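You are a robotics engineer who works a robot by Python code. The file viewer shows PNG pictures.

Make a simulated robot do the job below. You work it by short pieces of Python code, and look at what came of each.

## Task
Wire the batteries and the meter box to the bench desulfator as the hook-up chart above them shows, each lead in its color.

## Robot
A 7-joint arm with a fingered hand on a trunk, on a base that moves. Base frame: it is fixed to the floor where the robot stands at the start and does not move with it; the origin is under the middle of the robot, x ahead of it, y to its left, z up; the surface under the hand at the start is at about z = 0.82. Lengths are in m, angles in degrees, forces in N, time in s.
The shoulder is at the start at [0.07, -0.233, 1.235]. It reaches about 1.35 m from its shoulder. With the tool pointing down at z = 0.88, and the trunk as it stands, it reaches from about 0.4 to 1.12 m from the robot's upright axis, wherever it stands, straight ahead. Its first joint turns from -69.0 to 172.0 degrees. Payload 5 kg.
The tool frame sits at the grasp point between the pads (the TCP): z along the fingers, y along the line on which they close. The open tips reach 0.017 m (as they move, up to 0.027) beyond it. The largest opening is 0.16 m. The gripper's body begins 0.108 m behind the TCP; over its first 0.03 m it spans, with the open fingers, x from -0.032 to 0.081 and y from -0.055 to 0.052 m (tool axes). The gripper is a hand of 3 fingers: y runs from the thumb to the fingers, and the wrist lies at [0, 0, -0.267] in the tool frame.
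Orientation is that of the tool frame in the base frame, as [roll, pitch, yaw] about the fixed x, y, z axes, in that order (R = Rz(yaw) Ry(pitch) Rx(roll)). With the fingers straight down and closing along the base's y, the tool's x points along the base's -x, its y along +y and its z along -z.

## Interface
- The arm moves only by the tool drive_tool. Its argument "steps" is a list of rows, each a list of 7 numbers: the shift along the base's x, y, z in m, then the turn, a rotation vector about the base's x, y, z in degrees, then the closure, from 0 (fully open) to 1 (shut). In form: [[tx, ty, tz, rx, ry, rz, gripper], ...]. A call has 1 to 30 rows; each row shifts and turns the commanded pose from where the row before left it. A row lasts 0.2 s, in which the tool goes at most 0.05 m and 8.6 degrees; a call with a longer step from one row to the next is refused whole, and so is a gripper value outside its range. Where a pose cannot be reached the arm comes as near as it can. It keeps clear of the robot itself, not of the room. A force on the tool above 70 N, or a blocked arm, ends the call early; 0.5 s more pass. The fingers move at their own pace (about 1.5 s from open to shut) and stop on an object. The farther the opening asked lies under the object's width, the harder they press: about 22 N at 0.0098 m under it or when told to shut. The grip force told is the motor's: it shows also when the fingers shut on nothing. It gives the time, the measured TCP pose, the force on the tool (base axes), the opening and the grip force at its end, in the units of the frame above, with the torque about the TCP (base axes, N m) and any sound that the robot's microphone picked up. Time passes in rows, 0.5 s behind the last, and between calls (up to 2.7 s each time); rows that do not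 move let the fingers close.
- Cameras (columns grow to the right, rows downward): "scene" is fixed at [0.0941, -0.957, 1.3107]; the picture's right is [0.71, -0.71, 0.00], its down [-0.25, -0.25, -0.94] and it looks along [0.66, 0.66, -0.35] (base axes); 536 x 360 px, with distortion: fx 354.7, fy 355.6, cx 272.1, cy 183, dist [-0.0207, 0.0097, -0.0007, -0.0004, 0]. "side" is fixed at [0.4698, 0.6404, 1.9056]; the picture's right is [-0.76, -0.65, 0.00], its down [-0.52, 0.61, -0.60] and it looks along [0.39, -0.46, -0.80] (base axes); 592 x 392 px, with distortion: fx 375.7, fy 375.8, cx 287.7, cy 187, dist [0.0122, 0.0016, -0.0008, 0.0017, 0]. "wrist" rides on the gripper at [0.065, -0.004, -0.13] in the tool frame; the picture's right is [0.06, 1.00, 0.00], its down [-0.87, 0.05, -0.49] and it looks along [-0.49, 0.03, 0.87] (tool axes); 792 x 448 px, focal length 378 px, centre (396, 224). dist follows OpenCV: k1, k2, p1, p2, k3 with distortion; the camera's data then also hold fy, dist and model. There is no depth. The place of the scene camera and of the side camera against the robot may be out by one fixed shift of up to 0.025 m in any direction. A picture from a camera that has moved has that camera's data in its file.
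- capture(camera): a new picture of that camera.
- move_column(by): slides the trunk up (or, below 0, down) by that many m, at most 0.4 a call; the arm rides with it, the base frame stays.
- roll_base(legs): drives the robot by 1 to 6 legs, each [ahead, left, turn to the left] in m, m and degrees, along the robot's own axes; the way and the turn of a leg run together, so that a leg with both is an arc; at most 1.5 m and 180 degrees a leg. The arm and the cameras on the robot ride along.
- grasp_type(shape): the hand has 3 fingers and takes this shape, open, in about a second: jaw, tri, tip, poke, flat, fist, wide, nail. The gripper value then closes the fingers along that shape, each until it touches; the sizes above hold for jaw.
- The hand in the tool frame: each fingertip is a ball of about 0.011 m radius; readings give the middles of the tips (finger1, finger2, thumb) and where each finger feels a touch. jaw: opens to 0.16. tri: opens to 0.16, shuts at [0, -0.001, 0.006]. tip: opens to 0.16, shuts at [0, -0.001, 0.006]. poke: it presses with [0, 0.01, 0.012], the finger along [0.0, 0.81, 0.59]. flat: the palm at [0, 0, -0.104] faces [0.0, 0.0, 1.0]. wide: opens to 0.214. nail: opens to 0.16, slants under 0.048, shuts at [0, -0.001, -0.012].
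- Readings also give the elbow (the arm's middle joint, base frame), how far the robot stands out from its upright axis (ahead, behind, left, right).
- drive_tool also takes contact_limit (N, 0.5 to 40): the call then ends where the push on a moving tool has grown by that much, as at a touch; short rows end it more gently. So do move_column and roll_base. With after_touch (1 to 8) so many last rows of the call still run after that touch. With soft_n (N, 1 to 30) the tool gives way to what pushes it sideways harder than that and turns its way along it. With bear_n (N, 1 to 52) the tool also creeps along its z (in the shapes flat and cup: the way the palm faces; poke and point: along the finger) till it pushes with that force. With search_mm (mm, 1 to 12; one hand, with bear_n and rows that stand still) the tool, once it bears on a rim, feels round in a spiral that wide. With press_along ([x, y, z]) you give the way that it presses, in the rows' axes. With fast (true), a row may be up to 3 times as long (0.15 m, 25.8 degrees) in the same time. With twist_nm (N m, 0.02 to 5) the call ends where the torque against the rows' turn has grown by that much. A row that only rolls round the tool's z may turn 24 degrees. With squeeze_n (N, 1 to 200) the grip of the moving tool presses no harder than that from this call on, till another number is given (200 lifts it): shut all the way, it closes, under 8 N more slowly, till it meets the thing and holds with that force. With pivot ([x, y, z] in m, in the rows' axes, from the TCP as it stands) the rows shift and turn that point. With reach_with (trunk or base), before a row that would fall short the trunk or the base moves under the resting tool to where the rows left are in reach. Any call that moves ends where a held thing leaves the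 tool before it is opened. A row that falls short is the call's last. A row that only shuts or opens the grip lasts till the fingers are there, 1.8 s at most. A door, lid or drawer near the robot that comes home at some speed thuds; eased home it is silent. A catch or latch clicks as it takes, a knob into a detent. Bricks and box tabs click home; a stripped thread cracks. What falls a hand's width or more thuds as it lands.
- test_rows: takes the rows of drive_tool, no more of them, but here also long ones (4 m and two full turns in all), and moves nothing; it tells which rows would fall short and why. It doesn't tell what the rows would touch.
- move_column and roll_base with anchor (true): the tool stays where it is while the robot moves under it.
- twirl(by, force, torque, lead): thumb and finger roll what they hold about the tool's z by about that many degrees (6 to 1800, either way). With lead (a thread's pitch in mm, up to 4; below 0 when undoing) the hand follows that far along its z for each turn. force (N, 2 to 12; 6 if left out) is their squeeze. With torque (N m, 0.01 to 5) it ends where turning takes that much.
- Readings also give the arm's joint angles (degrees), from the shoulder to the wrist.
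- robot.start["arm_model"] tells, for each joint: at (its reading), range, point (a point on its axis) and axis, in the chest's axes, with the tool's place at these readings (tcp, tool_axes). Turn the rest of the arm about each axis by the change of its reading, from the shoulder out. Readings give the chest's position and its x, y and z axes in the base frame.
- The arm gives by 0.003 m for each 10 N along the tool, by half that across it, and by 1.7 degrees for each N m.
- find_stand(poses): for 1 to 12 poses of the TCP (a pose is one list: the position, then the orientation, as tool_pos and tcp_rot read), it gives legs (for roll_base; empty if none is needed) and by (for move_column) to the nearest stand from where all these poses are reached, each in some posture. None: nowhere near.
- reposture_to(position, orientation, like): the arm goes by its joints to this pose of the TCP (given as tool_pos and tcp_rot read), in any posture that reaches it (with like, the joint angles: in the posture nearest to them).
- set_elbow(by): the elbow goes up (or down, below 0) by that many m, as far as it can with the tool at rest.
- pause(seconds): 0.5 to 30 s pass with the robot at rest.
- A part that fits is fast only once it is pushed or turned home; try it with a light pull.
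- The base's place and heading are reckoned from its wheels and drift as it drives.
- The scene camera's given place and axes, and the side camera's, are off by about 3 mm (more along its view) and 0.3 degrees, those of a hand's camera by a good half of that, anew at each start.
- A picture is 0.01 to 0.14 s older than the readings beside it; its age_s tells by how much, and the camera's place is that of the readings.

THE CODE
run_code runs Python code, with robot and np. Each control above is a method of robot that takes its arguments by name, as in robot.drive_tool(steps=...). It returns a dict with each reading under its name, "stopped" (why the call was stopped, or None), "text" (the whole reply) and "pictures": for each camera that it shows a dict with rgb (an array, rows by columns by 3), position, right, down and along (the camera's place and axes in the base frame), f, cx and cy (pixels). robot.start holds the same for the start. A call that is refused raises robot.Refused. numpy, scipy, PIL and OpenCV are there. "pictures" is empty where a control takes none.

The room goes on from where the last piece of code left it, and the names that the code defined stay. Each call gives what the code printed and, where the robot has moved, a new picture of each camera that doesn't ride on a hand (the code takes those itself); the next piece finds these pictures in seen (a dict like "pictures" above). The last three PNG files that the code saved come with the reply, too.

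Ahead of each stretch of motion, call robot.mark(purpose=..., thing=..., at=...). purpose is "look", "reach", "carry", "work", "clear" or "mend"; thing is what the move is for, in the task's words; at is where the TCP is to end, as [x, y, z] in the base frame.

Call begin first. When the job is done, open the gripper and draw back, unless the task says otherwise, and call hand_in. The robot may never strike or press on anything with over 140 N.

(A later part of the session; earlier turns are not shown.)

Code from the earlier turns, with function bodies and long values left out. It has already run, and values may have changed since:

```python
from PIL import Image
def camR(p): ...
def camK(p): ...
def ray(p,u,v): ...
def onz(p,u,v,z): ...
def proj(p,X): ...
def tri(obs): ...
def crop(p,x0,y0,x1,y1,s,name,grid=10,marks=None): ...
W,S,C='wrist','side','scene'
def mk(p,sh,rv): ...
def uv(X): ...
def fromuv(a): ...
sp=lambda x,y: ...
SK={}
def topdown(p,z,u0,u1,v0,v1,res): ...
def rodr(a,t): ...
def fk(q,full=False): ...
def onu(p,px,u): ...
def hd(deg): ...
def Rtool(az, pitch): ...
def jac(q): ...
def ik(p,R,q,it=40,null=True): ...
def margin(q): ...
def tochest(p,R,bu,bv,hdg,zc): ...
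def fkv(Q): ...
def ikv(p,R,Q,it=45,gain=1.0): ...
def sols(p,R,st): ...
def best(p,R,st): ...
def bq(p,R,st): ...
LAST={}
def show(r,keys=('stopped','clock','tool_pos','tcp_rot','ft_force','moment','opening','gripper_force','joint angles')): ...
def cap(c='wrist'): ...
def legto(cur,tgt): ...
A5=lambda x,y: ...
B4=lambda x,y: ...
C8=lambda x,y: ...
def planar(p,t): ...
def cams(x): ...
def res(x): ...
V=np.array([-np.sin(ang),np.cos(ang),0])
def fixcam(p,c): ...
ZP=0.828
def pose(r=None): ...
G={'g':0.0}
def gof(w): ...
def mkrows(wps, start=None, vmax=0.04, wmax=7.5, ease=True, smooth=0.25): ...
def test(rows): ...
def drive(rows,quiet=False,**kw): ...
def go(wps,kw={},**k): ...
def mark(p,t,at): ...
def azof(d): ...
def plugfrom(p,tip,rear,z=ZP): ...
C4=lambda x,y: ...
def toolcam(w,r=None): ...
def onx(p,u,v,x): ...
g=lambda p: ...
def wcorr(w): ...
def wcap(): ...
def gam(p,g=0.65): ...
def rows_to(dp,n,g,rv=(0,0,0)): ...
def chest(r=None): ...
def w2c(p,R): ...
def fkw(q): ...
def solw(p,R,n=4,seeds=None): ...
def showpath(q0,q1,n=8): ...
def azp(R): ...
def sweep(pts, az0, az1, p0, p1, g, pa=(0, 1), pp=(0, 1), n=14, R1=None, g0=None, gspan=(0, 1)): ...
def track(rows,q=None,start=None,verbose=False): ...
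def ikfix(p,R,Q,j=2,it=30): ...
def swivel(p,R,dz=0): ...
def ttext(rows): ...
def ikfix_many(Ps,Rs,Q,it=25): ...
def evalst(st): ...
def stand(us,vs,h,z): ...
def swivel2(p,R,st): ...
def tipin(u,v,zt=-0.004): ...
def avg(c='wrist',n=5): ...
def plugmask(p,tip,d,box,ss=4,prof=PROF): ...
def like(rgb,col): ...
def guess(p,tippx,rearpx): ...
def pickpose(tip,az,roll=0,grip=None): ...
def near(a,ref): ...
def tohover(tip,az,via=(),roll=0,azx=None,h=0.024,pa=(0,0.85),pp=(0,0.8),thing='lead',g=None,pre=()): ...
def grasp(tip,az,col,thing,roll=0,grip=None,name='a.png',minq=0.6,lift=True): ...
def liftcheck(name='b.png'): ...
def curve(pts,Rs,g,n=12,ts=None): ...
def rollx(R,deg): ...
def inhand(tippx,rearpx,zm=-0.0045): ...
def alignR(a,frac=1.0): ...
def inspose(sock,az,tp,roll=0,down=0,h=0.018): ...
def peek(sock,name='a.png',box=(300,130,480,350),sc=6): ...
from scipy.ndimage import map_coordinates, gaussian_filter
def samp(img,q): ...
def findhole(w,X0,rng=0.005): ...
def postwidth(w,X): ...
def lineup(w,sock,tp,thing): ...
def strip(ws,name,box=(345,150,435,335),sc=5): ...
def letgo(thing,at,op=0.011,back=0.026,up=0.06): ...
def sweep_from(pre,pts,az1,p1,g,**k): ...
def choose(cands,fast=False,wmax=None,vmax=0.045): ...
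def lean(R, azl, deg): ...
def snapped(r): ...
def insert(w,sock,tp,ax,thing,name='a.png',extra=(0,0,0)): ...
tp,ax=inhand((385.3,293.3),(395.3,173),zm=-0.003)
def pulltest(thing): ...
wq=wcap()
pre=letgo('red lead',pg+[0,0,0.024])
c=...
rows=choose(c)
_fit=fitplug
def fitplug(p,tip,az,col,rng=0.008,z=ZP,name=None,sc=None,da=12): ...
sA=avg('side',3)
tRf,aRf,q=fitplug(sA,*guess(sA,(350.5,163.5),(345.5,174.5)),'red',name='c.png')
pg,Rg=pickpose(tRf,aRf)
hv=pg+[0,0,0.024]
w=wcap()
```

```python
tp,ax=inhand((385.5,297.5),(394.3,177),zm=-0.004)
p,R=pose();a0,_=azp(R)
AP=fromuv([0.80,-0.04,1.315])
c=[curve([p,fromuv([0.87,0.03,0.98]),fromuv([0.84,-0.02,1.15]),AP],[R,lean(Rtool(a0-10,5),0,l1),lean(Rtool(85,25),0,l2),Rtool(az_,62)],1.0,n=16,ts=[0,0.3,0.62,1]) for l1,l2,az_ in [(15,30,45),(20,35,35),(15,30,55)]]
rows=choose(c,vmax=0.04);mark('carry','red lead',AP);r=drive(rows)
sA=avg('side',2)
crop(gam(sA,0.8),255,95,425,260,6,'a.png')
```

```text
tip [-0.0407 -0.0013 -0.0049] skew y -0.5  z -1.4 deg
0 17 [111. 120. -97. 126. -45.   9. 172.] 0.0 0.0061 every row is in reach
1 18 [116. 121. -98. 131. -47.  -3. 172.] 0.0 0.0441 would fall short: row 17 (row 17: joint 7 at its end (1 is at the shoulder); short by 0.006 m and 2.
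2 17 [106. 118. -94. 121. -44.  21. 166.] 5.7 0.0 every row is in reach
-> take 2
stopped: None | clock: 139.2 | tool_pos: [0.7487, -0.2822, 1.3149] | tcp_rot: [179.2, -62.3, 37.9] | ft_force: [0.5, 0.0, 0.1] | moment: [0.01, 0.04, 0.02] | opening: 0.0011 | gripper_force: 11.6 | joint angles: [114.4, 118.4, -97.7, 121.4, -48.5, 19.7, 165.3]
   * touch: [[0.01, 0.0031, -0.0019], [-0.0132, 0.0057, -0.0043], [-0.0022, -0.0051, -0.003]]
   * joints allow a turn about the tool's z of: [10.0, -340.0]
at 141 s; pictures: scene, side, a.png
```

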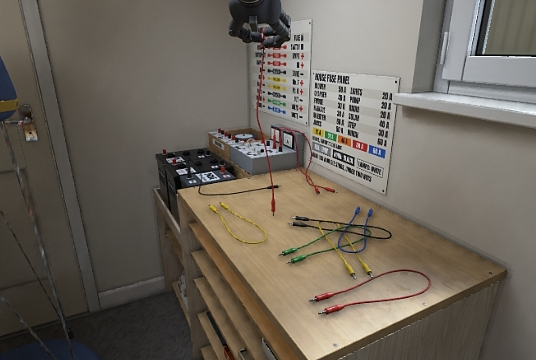

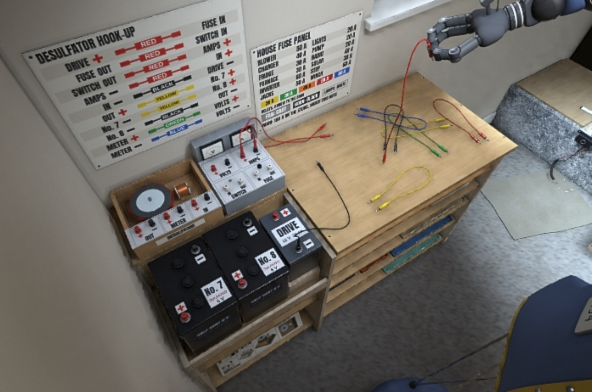

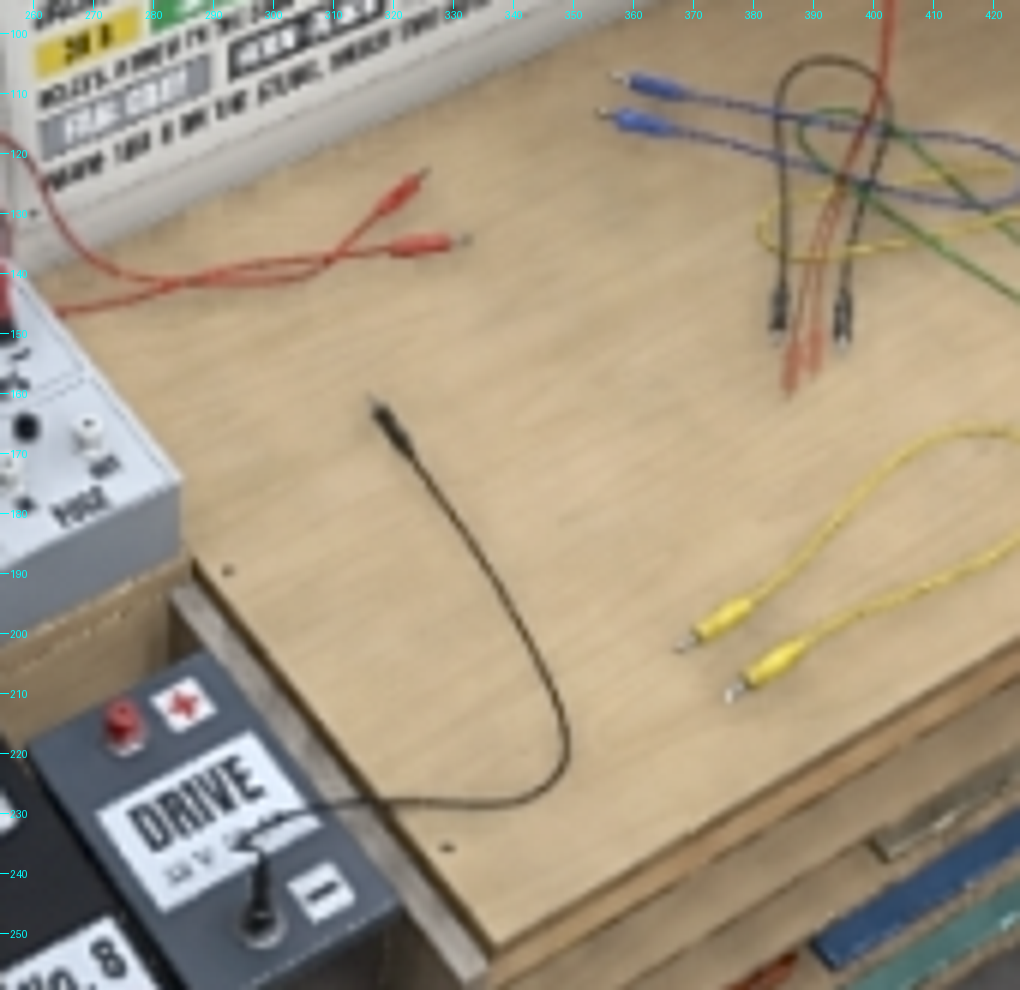

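```python
def blob(p,col,box):
    x=like(p['rgb'][box[1]:box[3],box[0]:box[2]],col);x=gaussian_filter(x,1.2);v,u=np.unravel_index(np.argmax(x),x.shape);return u+box[0],v+box[1]
s1=fixcam(cap('side'),S);c1=fixcam(cap('scene'),C)
X,e=tri([(s1,*blob(s1,'red',(370,140,410,175))),(c1,*blob(c1,'red',(255,195,295,222)))]);print(uv(X),e)
sh=fromuv([0.81,0.0,X[2]])-X;sh[2]=0
pi_,Ri=inspose(SK['FOUT'],20,tp,roll=-0.5,down=1,h=0.018)
p,R=pose()
c=[curve([p,p+sh+[0,0,-0.005],p+sh+[0,0,-0.1]+V*0.07,fromuv([0.9,0.25,1.08]),pi_+[0,0,0.04],pi_],[R,Rtool(a1,70),Rtool(a2,84),Ri,Ri],1.0,n=20,ts=[0,0.25,0.6,0.88,1]) for a1,a2 in [(52,38),(55,45)]]
rows=choose(c,vmax=0.04);mark('carry','red lead',pi_);r=drive(rows)
w=peek('FOUT',sc=5);Image.fromarray(gam(w,0.8)['rgb']).save('b.png')
```

```text
[ 0.8265 -0.0161  0.8588] [0.0008, 0.0008]
0 18 [ 41.  51. -88.  96.  60. -34. 141.] 4.2 0.0 every row is in reach
1 18 [ 41.  51. -88.  96.  60. -34. 141.] 6.3 0.0 every row is in reach
-> take 1
stopped: None | clock: 148.3 | tool_pos: [1.0425, 0.0343, 0.9761] | tcp_rot: [164.9, -88.8, 17.4] | ft_force: [0.7, 0.6, -0.7] | moment: [-0.01, -0.01, -0.02] | opening: 0.0003 | gripper_force: 12.2 | joint angles: [57.4, 51.0, -112.0, 96.9, 69.0, -41.0, 146.4]
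   * touch: [[0.0108, 0.0033, -0.003], [-0.0125, 0.0043, -0.0039], [-0.0017, -0.0048, -0.0032]]
   * joints allow a turn about the tool's z of: [30.0, -330.0]
at 148 s; pictures: scene, side, a.png, b.png
```

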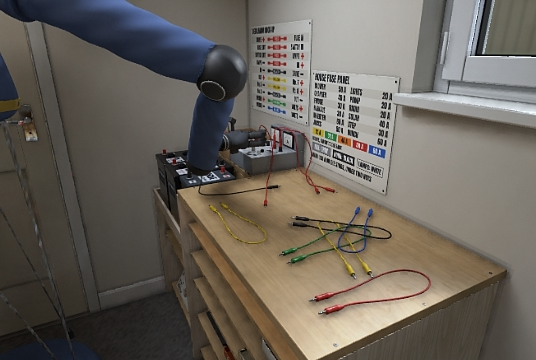

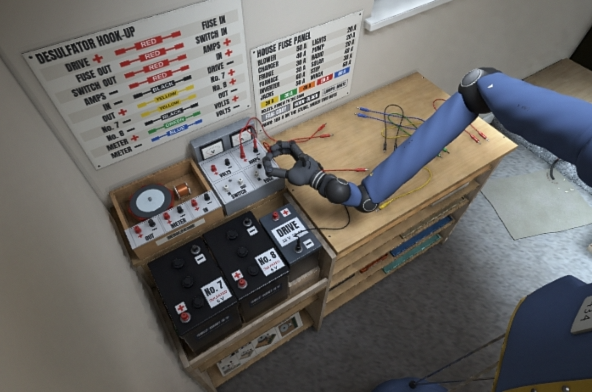

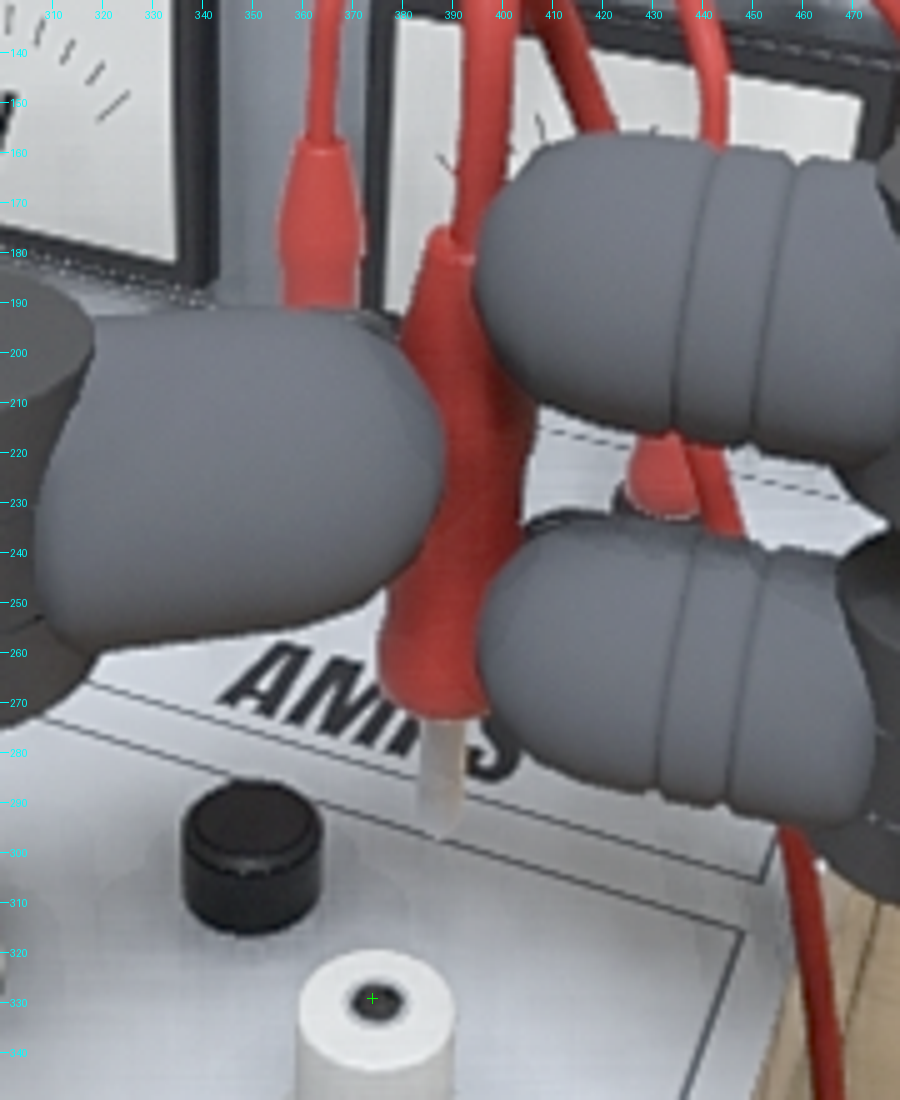

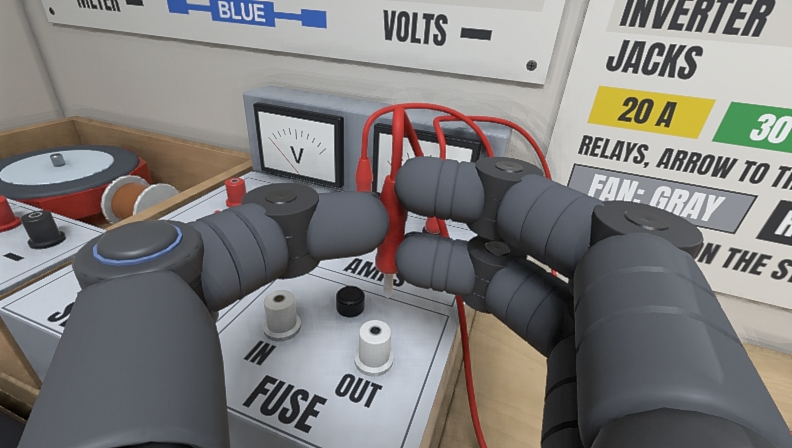

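```python
tp,ax=inhand((386.8,297.3),(394,177),zm=-0.004)
ok=insert(w,'FOUT',tp,ax,'red lead')
if ok:
    pulltest('red lead')
    look=fromuv([0.90,-0.13,0.97])
    pre=letgo('red lead',look)
    rows=choose([sweep_from(pre,[fromuv([0.88,0.15,1.02]),look],140,0,gof(0.12),n=10,pa=pa,pp=pp) for pa,pp in [((0,0.85),(0.1,1)),((0,0.7),(0.2,1))]])
    r=drive(rows)
    wL=avg(n=3);Image.fromarray(gam(wL,0.8)['rgb']).resize((1584,896),Image.LANCZOS).save('b.png')
```

```text
tip [-0.0407 -0.0007 -0.0048] skew y 0.2  z -1.2 deg
hole [-0.5 -0.5  0. ] q 114 post [13.8  -0.01] 0.92
shift [ -1.3   4.3 -16.8]
stopped: None | clock: 150.4 | tool_pos: [1.042, 0.04, 0.9527] | tcp_rot: [161.8, -88.9, 20.6] | ft_force: [0.9, -0.8, 1.6] | moment: [-0.03, -0.07, 0.01] | opening: 0.0001 | gripper_force: 12.4 | joint angles: [55.3, 49.4, -111.4, 94.3, 69.8, -40.1, 146.7]
   * touch: [[0.0104, 0.0024, -0.003], [-0.0163, 0.0045, -0.0038], [-0.0015, -0.0056, -0.0026]]
   * joints allow a turn about the tool's z of: [30.0, -330.0]
stopped: stopped in row 8: the force on the tool changed by as much as was asked; the commanded pose now lies on the row's line, as far along as the tool got | clock: 153.0 | tool_pos: [1.0427, 0.0375, 0.9386] | tcp_rot: [-178.8, -89.1, 1.4] | ft_force: [1.3, 0.1, -0.6] | moment: [0.01, -0.01, -0.02] | opening: 0.0 | gripper_force: 17.1 | joint angles: [54.3, 48.6, -111.4, 92.3, 70.1, -39.4, 147.9]
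   * touch: [[0.0105, 0.0028, -0.0024], [-0.013, 0.0034, -0.0045], [-0.0027, -0.0073, -0.0022]]
   * joints allow a turn about the tool's z of: [30.0, -330.0]
   * heard: snap
   * stopped in row 8: the force on the tool changed by as much as was asked; the commanded pose now lies on the row's line, as far along as the tool got
SNAP
pull [3.7, -0.7, -3.3] rose -0.0003 None
0 23 [  98.   80. -118.   88.  -71.    2.   75.] 7.8 0.0 every row is in reach
1 25 [ 101.   80. -120.   88.  -70.    3.   75.] 9.9 0.0 every row is in reach
-> take 1
stopped: None | clock: 159.7 | tool_pos: [0.8176, -0.4, 0.9698] | tcp_rot: [-179.9, -0.3, 122.4] | ft_force: [0.1, -0.2, 0.3] | moment: [0.01, 0.01, -0.02] | opening: 0.1167 | gripper_force: 0.1 | joint angles: [105.2, 79.9, -125.2, 89.1, -69.9, 2.8, 75.4]
   * joints allow a turn about the tool's z of: [90.0, -250.0]
at 160 s; pictures: scene, side, a.png, b.png
```

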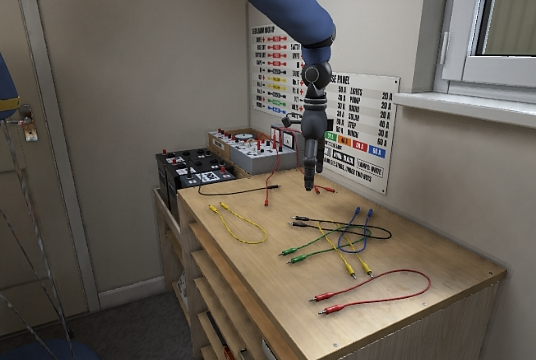

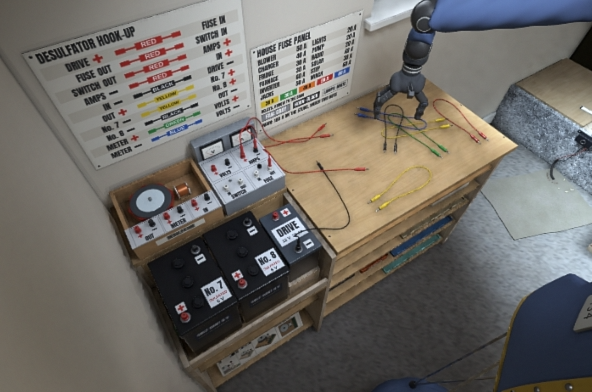

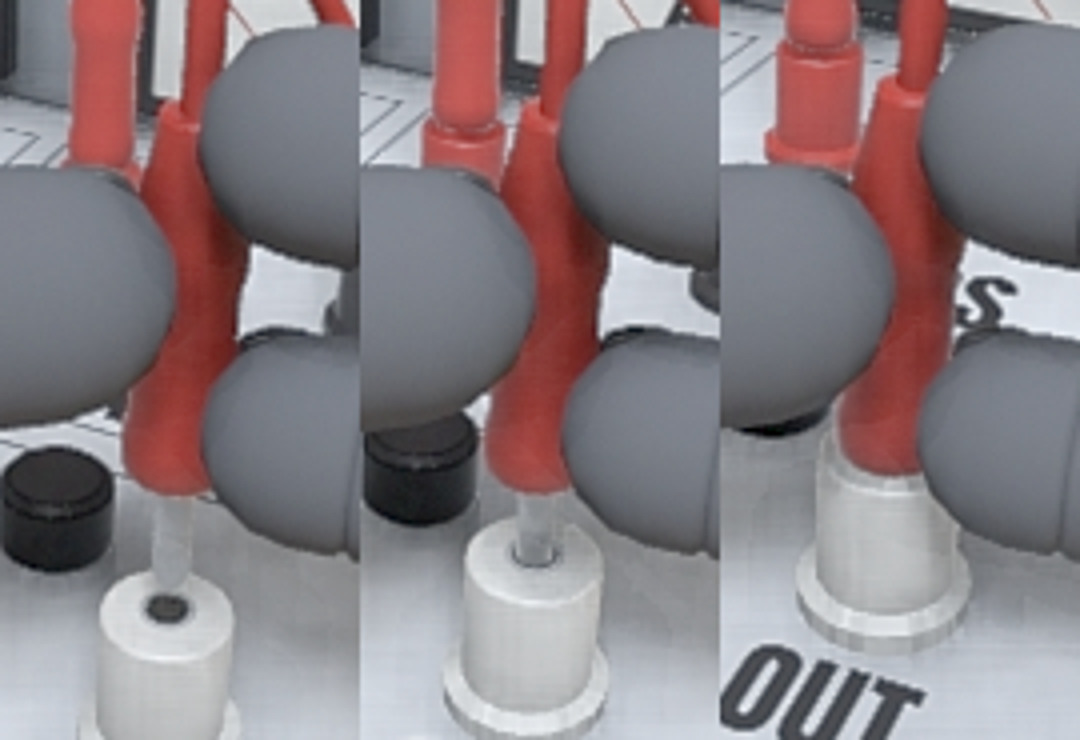

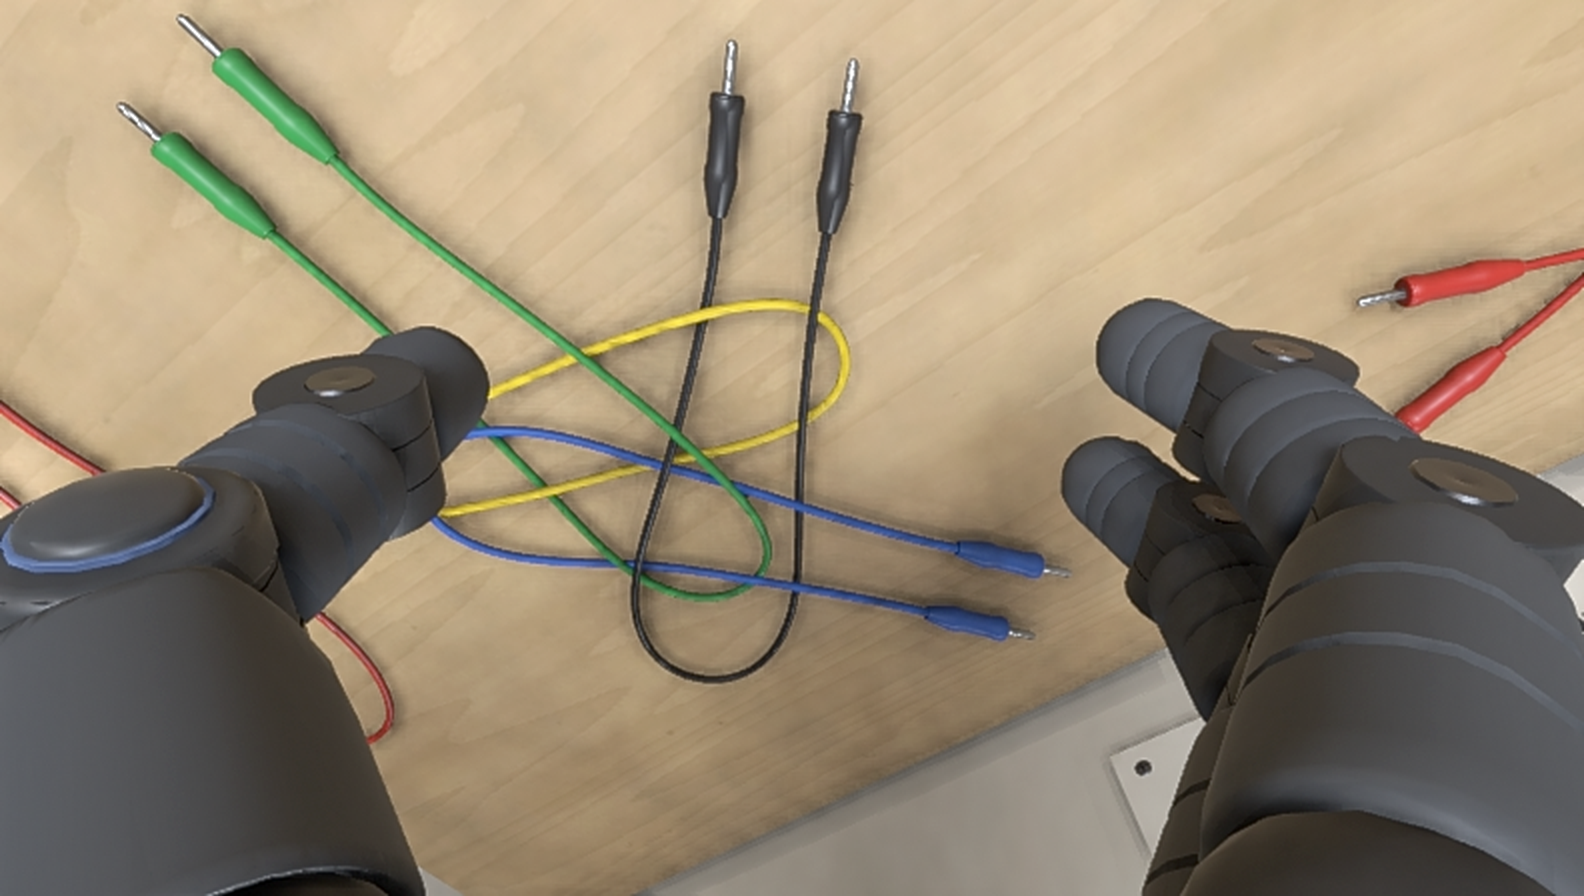

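```python
crop(gam(wL,0.75),210,135,450,350,6,'a.png')
def fitw(w,tippx,rearpx,col):
    t_,a_,q=fitplug(w,*guess(w,tippx,rearpx),col,rng=0.003,da=4);print(col,uv(t_),round(a_,1),q);return t_,a_
PL={}
PL['B1']=fitw(wL,(535,286.5),(478,273.5),'blue');PL['B2']=fitw(wL,(516.5,317.5),(462,305.5),'blue')
PL['G1']=fitw(wL,(89,7),(167,79),'green');PL['G2']=fitw(wL,(59,51),(135,116),'green')
PL['K2a']=fitw(wL,(365.5,19.5),(358,108),'black');PL['K2b']=fitw(wL,(426.5,29),(412.5,116),'black')
PL['Rc']=fitw(wL,(678,151),(761,133),'red')
```

```text
blue [ 1.0996 -0.1166  0.828 ] 39.0 0.82
blue [ 1.1237 -0.1472  0.828 ] 38.6 0.79
green [ 0.7337 -0.2443  0.828 ] -175.6 0.76
green [ 0.7365 -0.2831  0.828 ] -175.7 0.77
black [ 0.8415 -0.1082  0.828 ] 136.2 0.76
black [ 0.8688 -0.08    0.828 ] 136.2 0.78
red [1.0467 0.0275 0.828 ] -112.7 0.76
at 160 s; pictures: a.png
```

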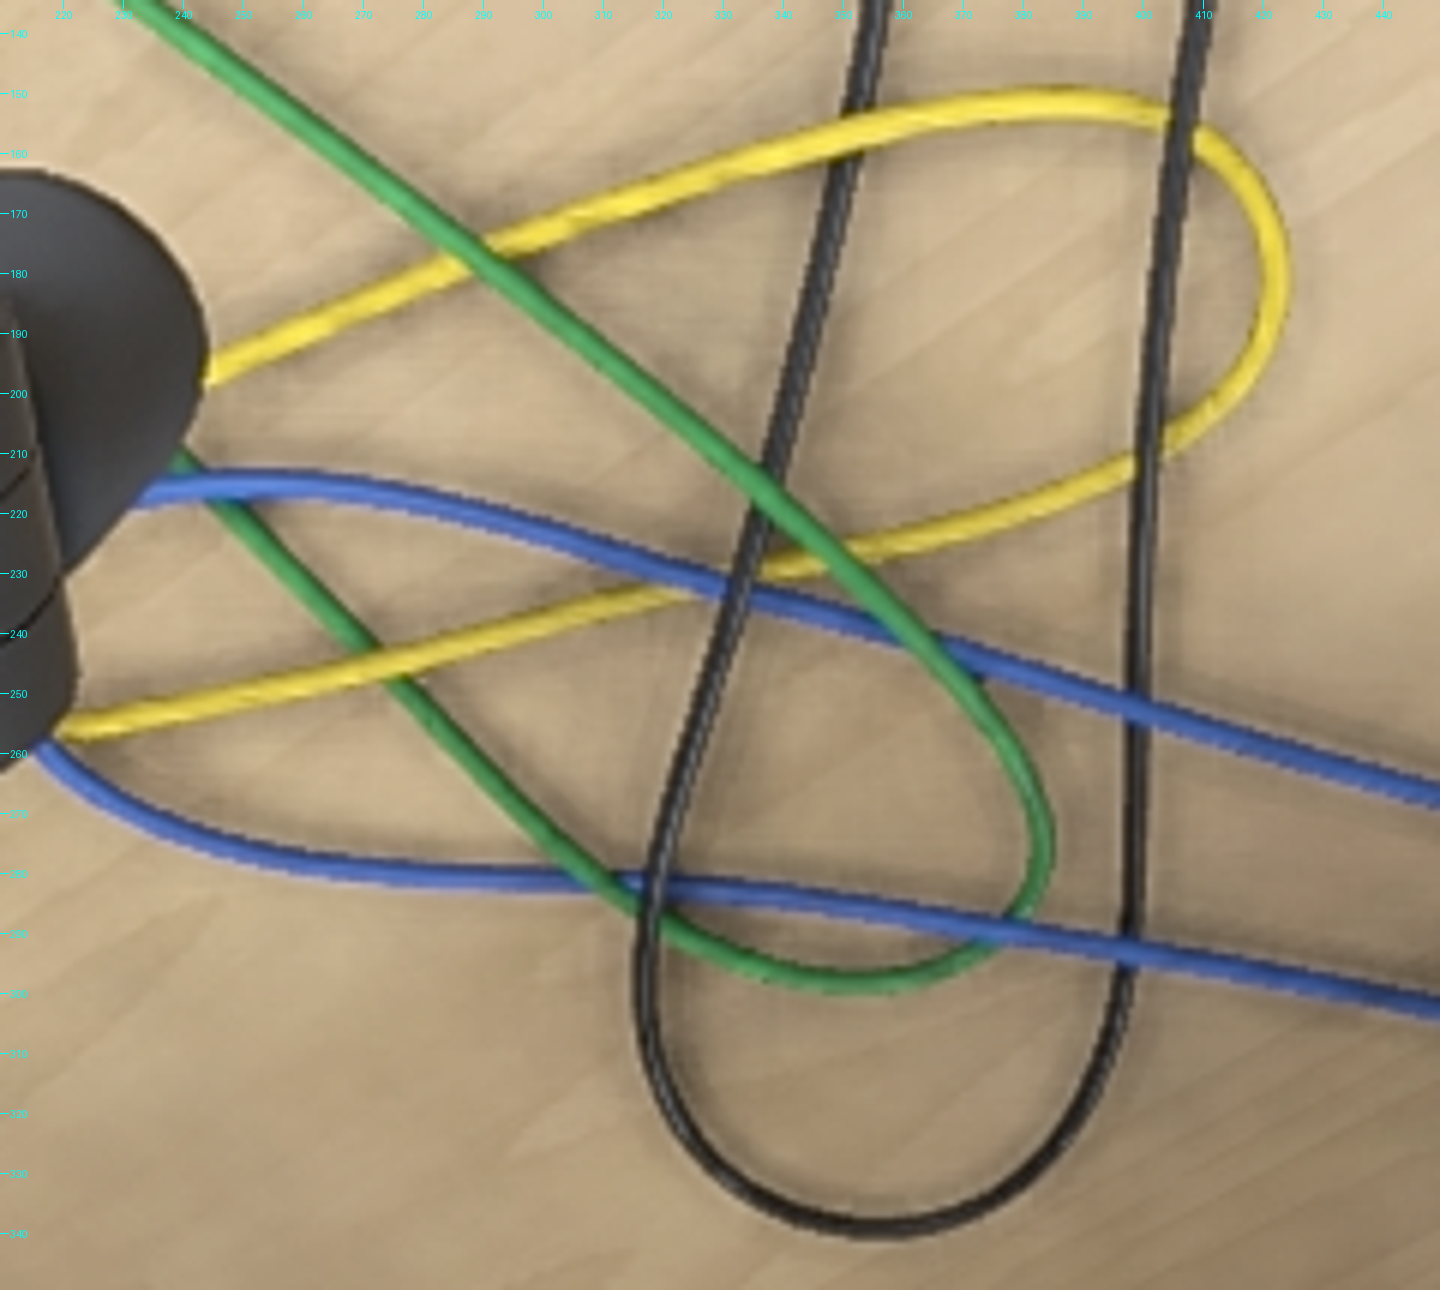

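```python
tG,aG=PL['G1'];ROLL=-5.5
wps,hv=tohover(tG,aG,via=[fromuv([0.82,-0.21,0.93])],azx=364,roll=ROLL,pa=(0,0.82))
rows=choose([wps],fast=True);mark('reach','green lead',hv);drive(rows,fast=True)
t_,a_=grasp(tG,aG,'green','green lead',roll=ROLL)
w1_=wcap()
mark('carry','green lead',SK['V+']+[0,0,0.06])
r=drive(rows_to([0,0,0.024],3,1.0),squeeze_n=12)
w=wcap();strip([w1_,w],'b.png',box=(345,150,435,310),sc=6)
```

```text
0 19 [  68.   90. -102.   95.  -58.   -8. -153.] 13.2 0.0 every row is in reach
stopped: None | clock: 164.0 | tool_pos: [0.661, -0.468, 0.8454] | tcp_rot: [174.5, 0.4, -13.8] | ft_force: [-0.3, -0.9, 0.4] | moment: [-0.02, 0.0, -0.02] | opening: 0.0187 | gripper_force: 0.0 | joint angles: [86.2, 90.5, -119.4, 95.9, -59.7, -8.3, -152.7]
   * joints allow a turn about the tool's z of: [320.0, -10.0]
fit [ 0.7298 -0.2488  0.828 ] -175.9 0.74 moved [-5.1 -3.2]
stopped: None | clock: 167.7 | tool_pos: [0.659, -0.4681, 0.821] | tcp_rot: [174.2, 0.1, -13.7] | ft_force: [-0.4, 0.0, 4.8] | moment: [-0.05, 0.04, -0.03] | opening: 0.004 | gripper_force: 4.8 | joint angles: [83.8, 89.1, -120.4, 94.8, -56.1, -8.4, -152.5]
   * mean force: [-0.01, 0.0, 1.25]
   * touch: [[0.0114, 0.0018, -0.0059], [-0.0138, 0.0034, -0.0073], [-0.0043, -0.0057, -0.0051]]
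   * joints allow a turn about the tool's z of: [320.0, -20.0]
stopped: None | clock: 168.9 | tool_pos: [0.6586, -0.4683, 0.8448] | tcp_rot: [174.3, 0.0, -13.6] | ft_force: [0.1, 0.1, 0.5] | moment: [-0.01, 0.0, 0.03] | opening: 0.0014 | gripper_force: 12.1 | joint angles: [84.8, 90.8, -118.2, 96.3, -59.4, -8.9, -152.7]
   * touch: [[0.0099, 0.0028, -0.003], [-0.0121, 0.004, -0.0049], [-0.0043, -0.0061, -0.0041]]
   * joints allow a turn about the tool's z of: [320.0, -10.0]
at 169 s; pictures: scene, side, a.png, b.png
```

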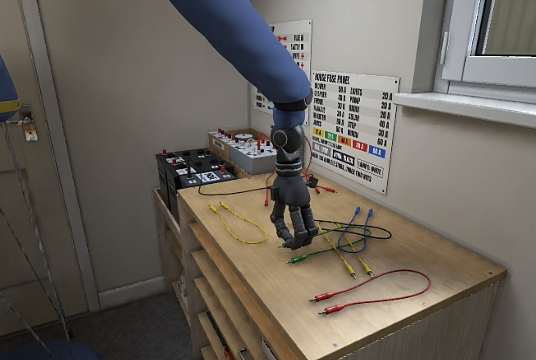

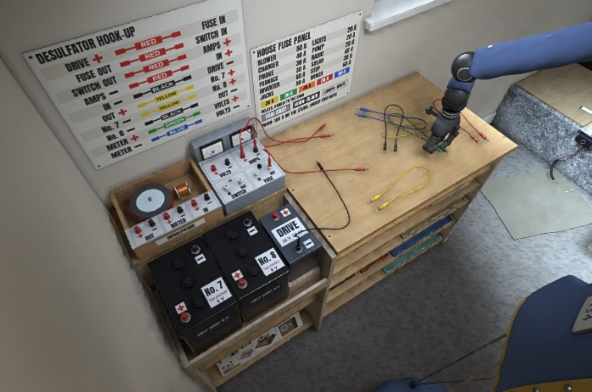

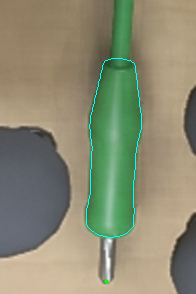

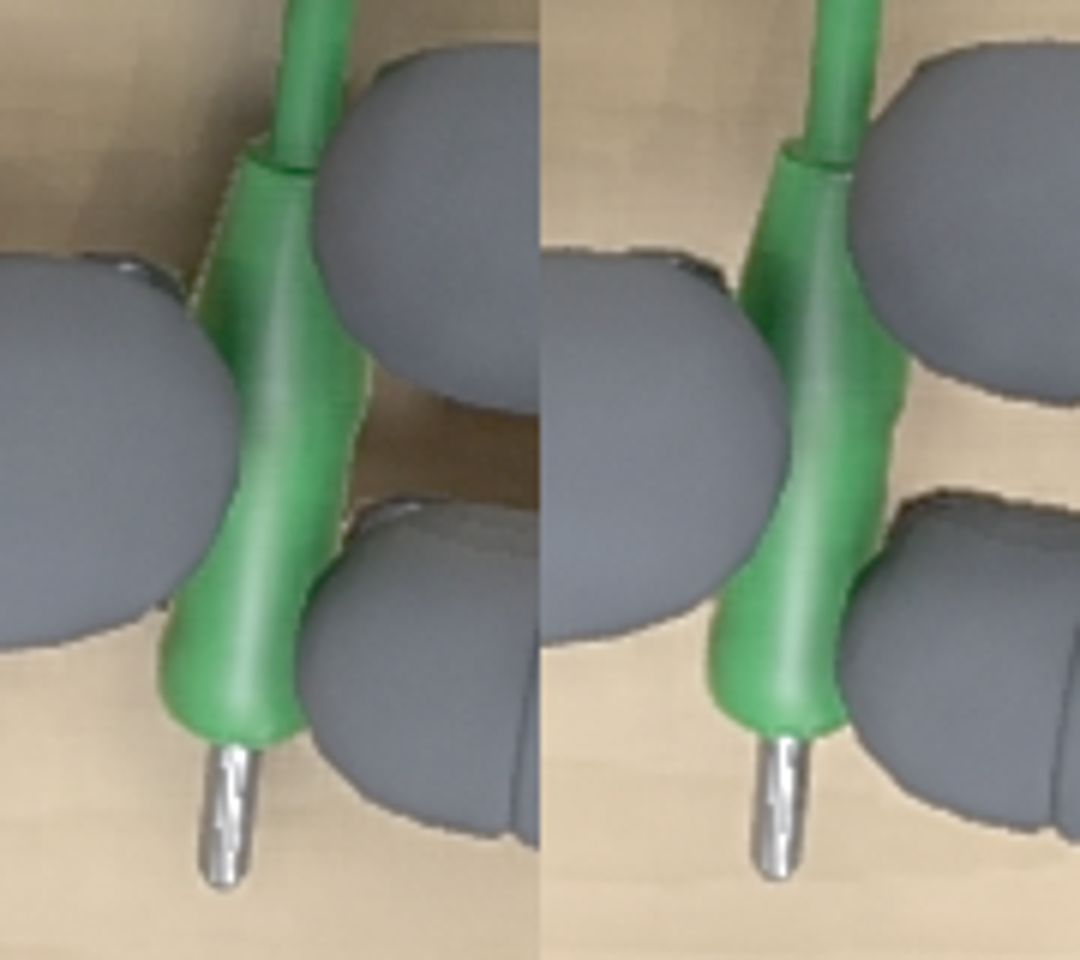

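```python
tp,ax=inhand((384.0,296.5),(394.3,174.5),zm=-0.004)
p,R=pose()
AP=fromuv([0.97,-0.17,1.32])
c=[curve([p,fromuv([0.83,-0.24,0.99]),fromuv([0.93,-0.21,1.15]),AP],[R,Rtool(290,0),lean(Rtool(205,0),-10,l1),lean(Rtool(125,0),5,l2),Rtool(az_,58)],1.0,n=28,ts=[0,0.22,0.46,0.72,1]) for l1,l2,az_ in [(15,35,55),(20,45,50),(15,40,62)]]
rows=choose(c,fast=True,vmax=0.03);mark('carry','green lead',AP);r=drive(rows,fast=True)
sA=fixcam(cap('side'),S);cA=fixcam(cap('scene'),C)
crop(gam(sA,0.8),330,70,500,190,6,'a.png')
crop(gam(cA,0.7),260,130,450,300,6,'b.png')
```

```text
tip [-0.0398 -0.0019 -0.0054] skew y -1.1  z -2.1 deg
0 26 [ 83. 103. -78.  89. -45.  35. 156.] 13.7 0.0 every row is in reach
1 27 [ 92. 104. -85.  93. -45.  29. 159.] 12.9 0.0 every row is in reach
2 26 [ 80. 100. -74.  84. -50.  42. 147.] 13.7 0.0 every row is in reach
-> take 0
stopped: None | clock: 175.4 | tool_pos: [0.8705, -0.4584, 1.319] | tcp_rot: [-179.5, -58.2, 37.1] | ft_force: [0.3, 0.3, -0.3] | moment: [0.01, -0.03, 0.03] | opening: 0.0012 | gripper_force: 11.6 | joint angles: [122.2, 103.3, -103.3, 88.2, -61.1, 29.2, 148.2]
   * touch: [[0.0099, 0.0029, -0.0031], [-0.0145, 0.0038, -0.0056], [-0.0035, -0.0058, -0.0038]]
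   * joints allow a turn about the tool's z of: [20.0, -330.0]
at 175 s; pictures: scene, side, a.png, b.png
```

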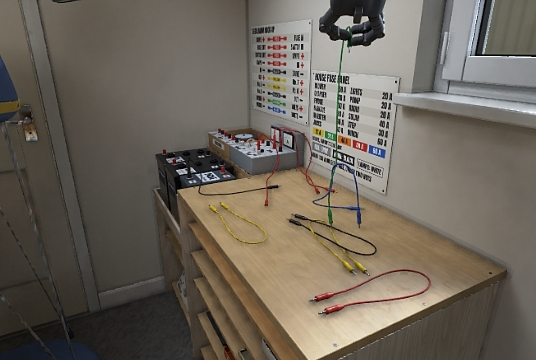

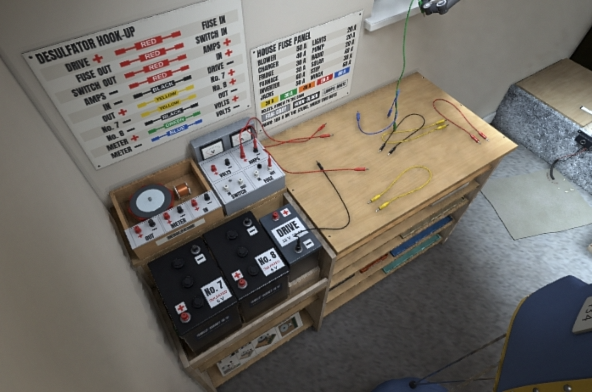

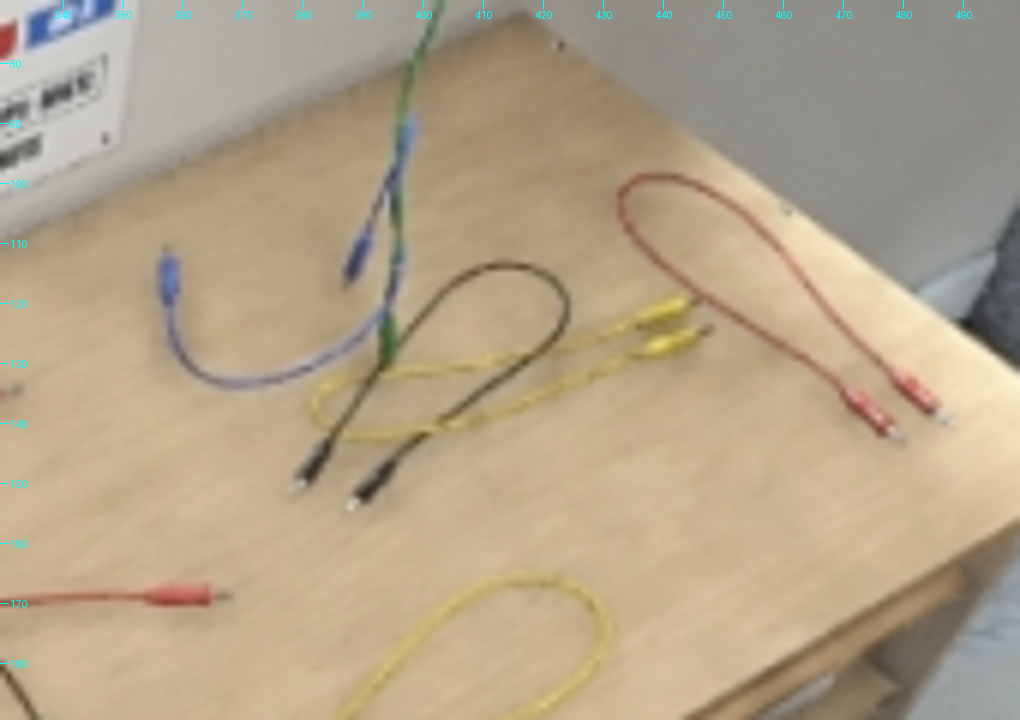

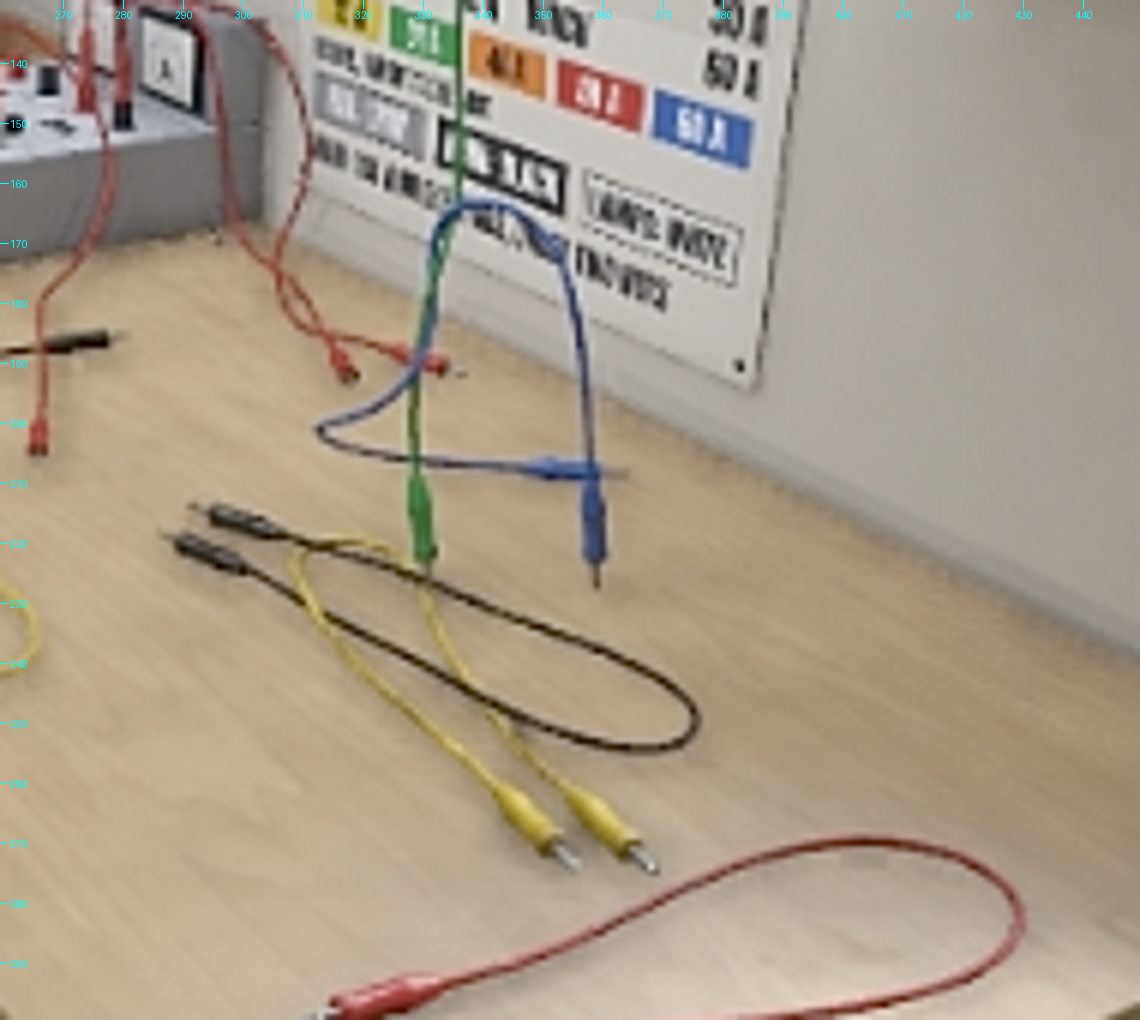

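```python
p,R=pose()
T=fromuv([0.86,-0.04,1.36]);mark('carry','green lead',T)
r=go(curve([p,T],[R,Rtool(57,66)],1.0,n=3),vmax=0.035)
sA=fixcam(cap('side'),S);cA=fixcam(cap('scene'),C)
crop(gam(sA,0.8),300,70,470,190,6,'a.png')
crop(gam(cA,0.7),230,110,420,280,6,'b.png')
```

```text
stopped: None | clock: 177.2 | tool_pos: [0.8074, -0.3016, 1.3595] | tcp_rot: [179.7, -65.9, 39.0] | ft_force: [-0.5, 0.2, -0.6] | moment: [-0.04, 0.0, -0.02] | opening: 0.0012 | gripper_force: 11.2 | joint angles: [129.4, 113.2, -104.5, 113.3, -54.6, 21.7, 163.4]
   * touch: [[0.0095, 0.0025, -0.0035], [-0.0146, 0.0035, -0.0061], [-0.0036, -0.0065, -0.0042]]
   * joints allow a turn about the tool's z of: [10.0, -340.0]
at 179 s; pictures: scene, side, a.png, b.png
```

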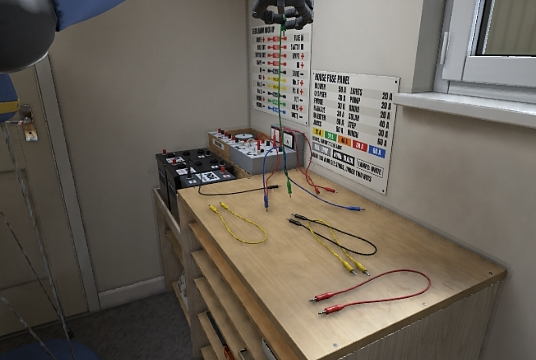

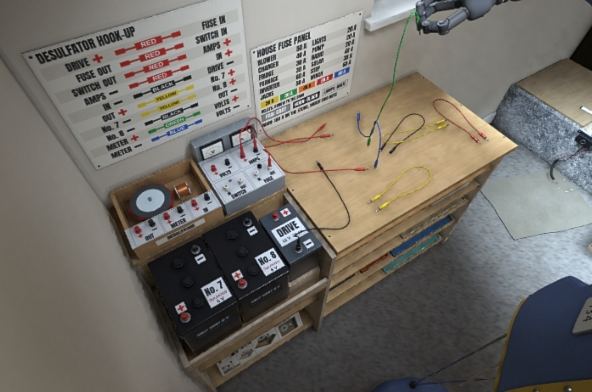

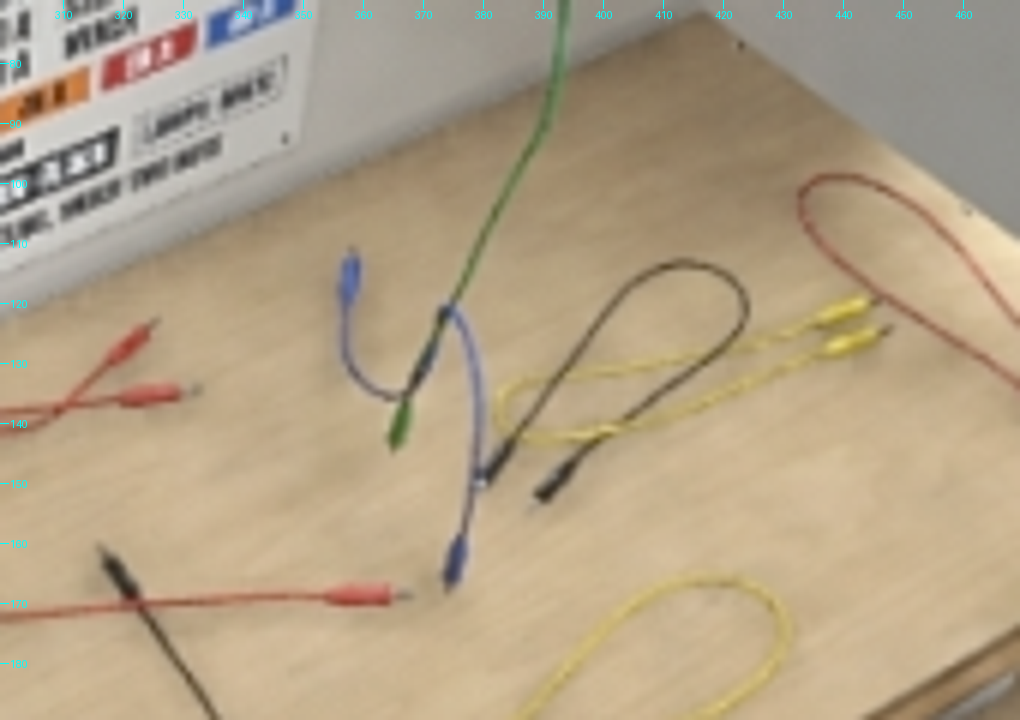

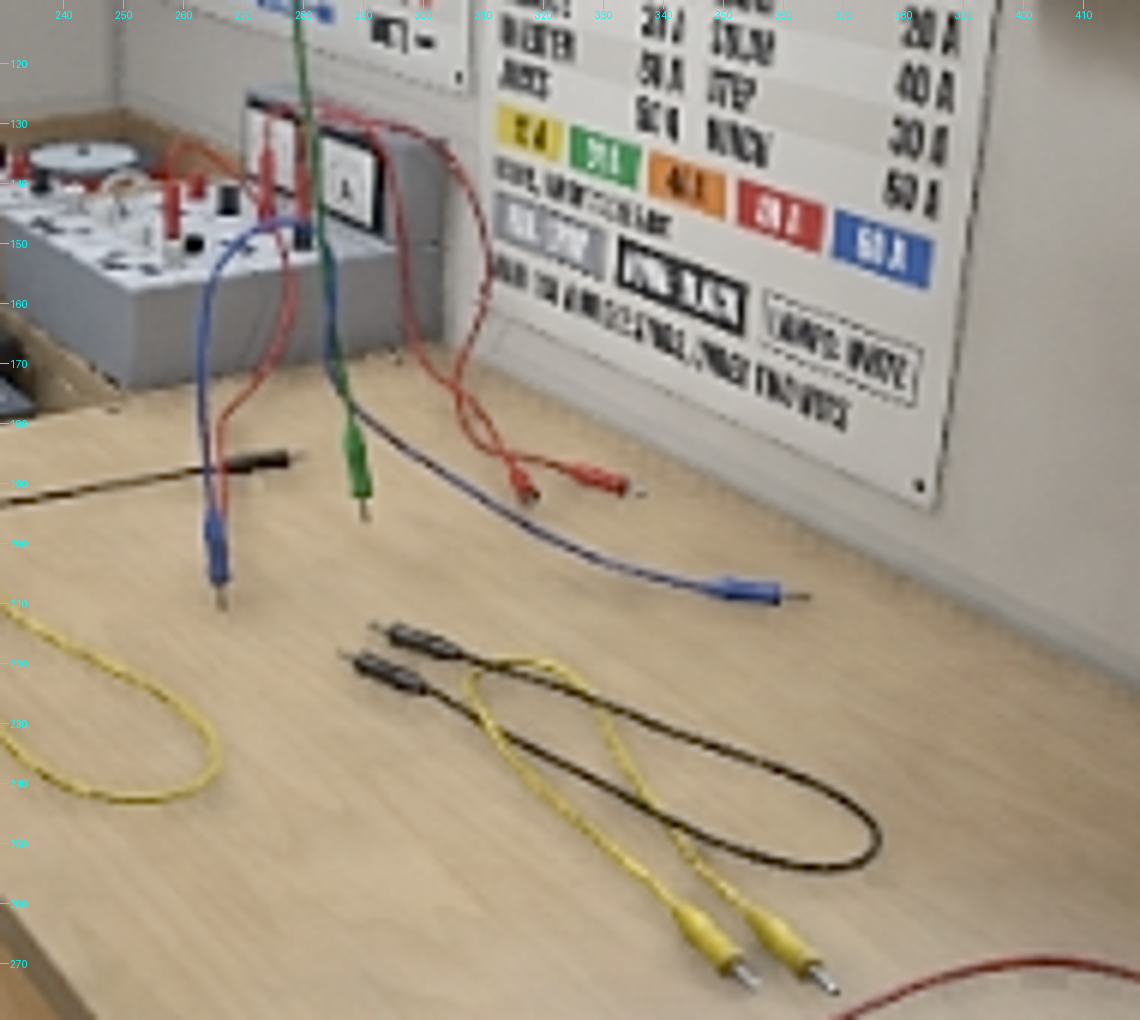

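```python
def row(dp,g=1.0): return [*map(float,dp),0.,0.,0.,float(g)]
mark('mend','green lead',pose()[0])
a=hd(60)*0.05;up=np.array([0,0,0.05])
rows=[row(up+a*0.5),row(-up-a),row(up+a),row(-up-a),row(up+a),row(-up-a*0.5),row([0,0,0])]
if test(rows): r=drive(rows,fast=True)
sA=fixcam(cap('side'),S);cA=fixcam(cap('scene'),C)
crop(gam(sA,0.8),300,70,470,190,6,'a.png')
crop(gam(cA,0.7),230,110,420,280,6,'b.png')
```

```text
stopped: None | clock: 180.4 | tool_pos: [0.808, -0.3015, 1.3613] | tcp_rot: [179.8, -66.1, 39.1] | ft_force: [0.5, 0.7, 0.0] | moment: [0.0, 0.04, -0.05] | opening: 0.0012 | gripper_force: 12.2 | joint angles: [129.3, 113.1, -104.5, 113.1, -54.5, 22.0, 163.4]
   * touch: [[0.0104, 0.0029, -0.0021], [-0.0137, 0.0044, -0.0065], [-0.005, -0.0059, -0.0031]]
   * joints allow a turn about the tool's z of: [10.0, -340.0]
at 181 s; pictures: scene, side, a.png, b.png
```

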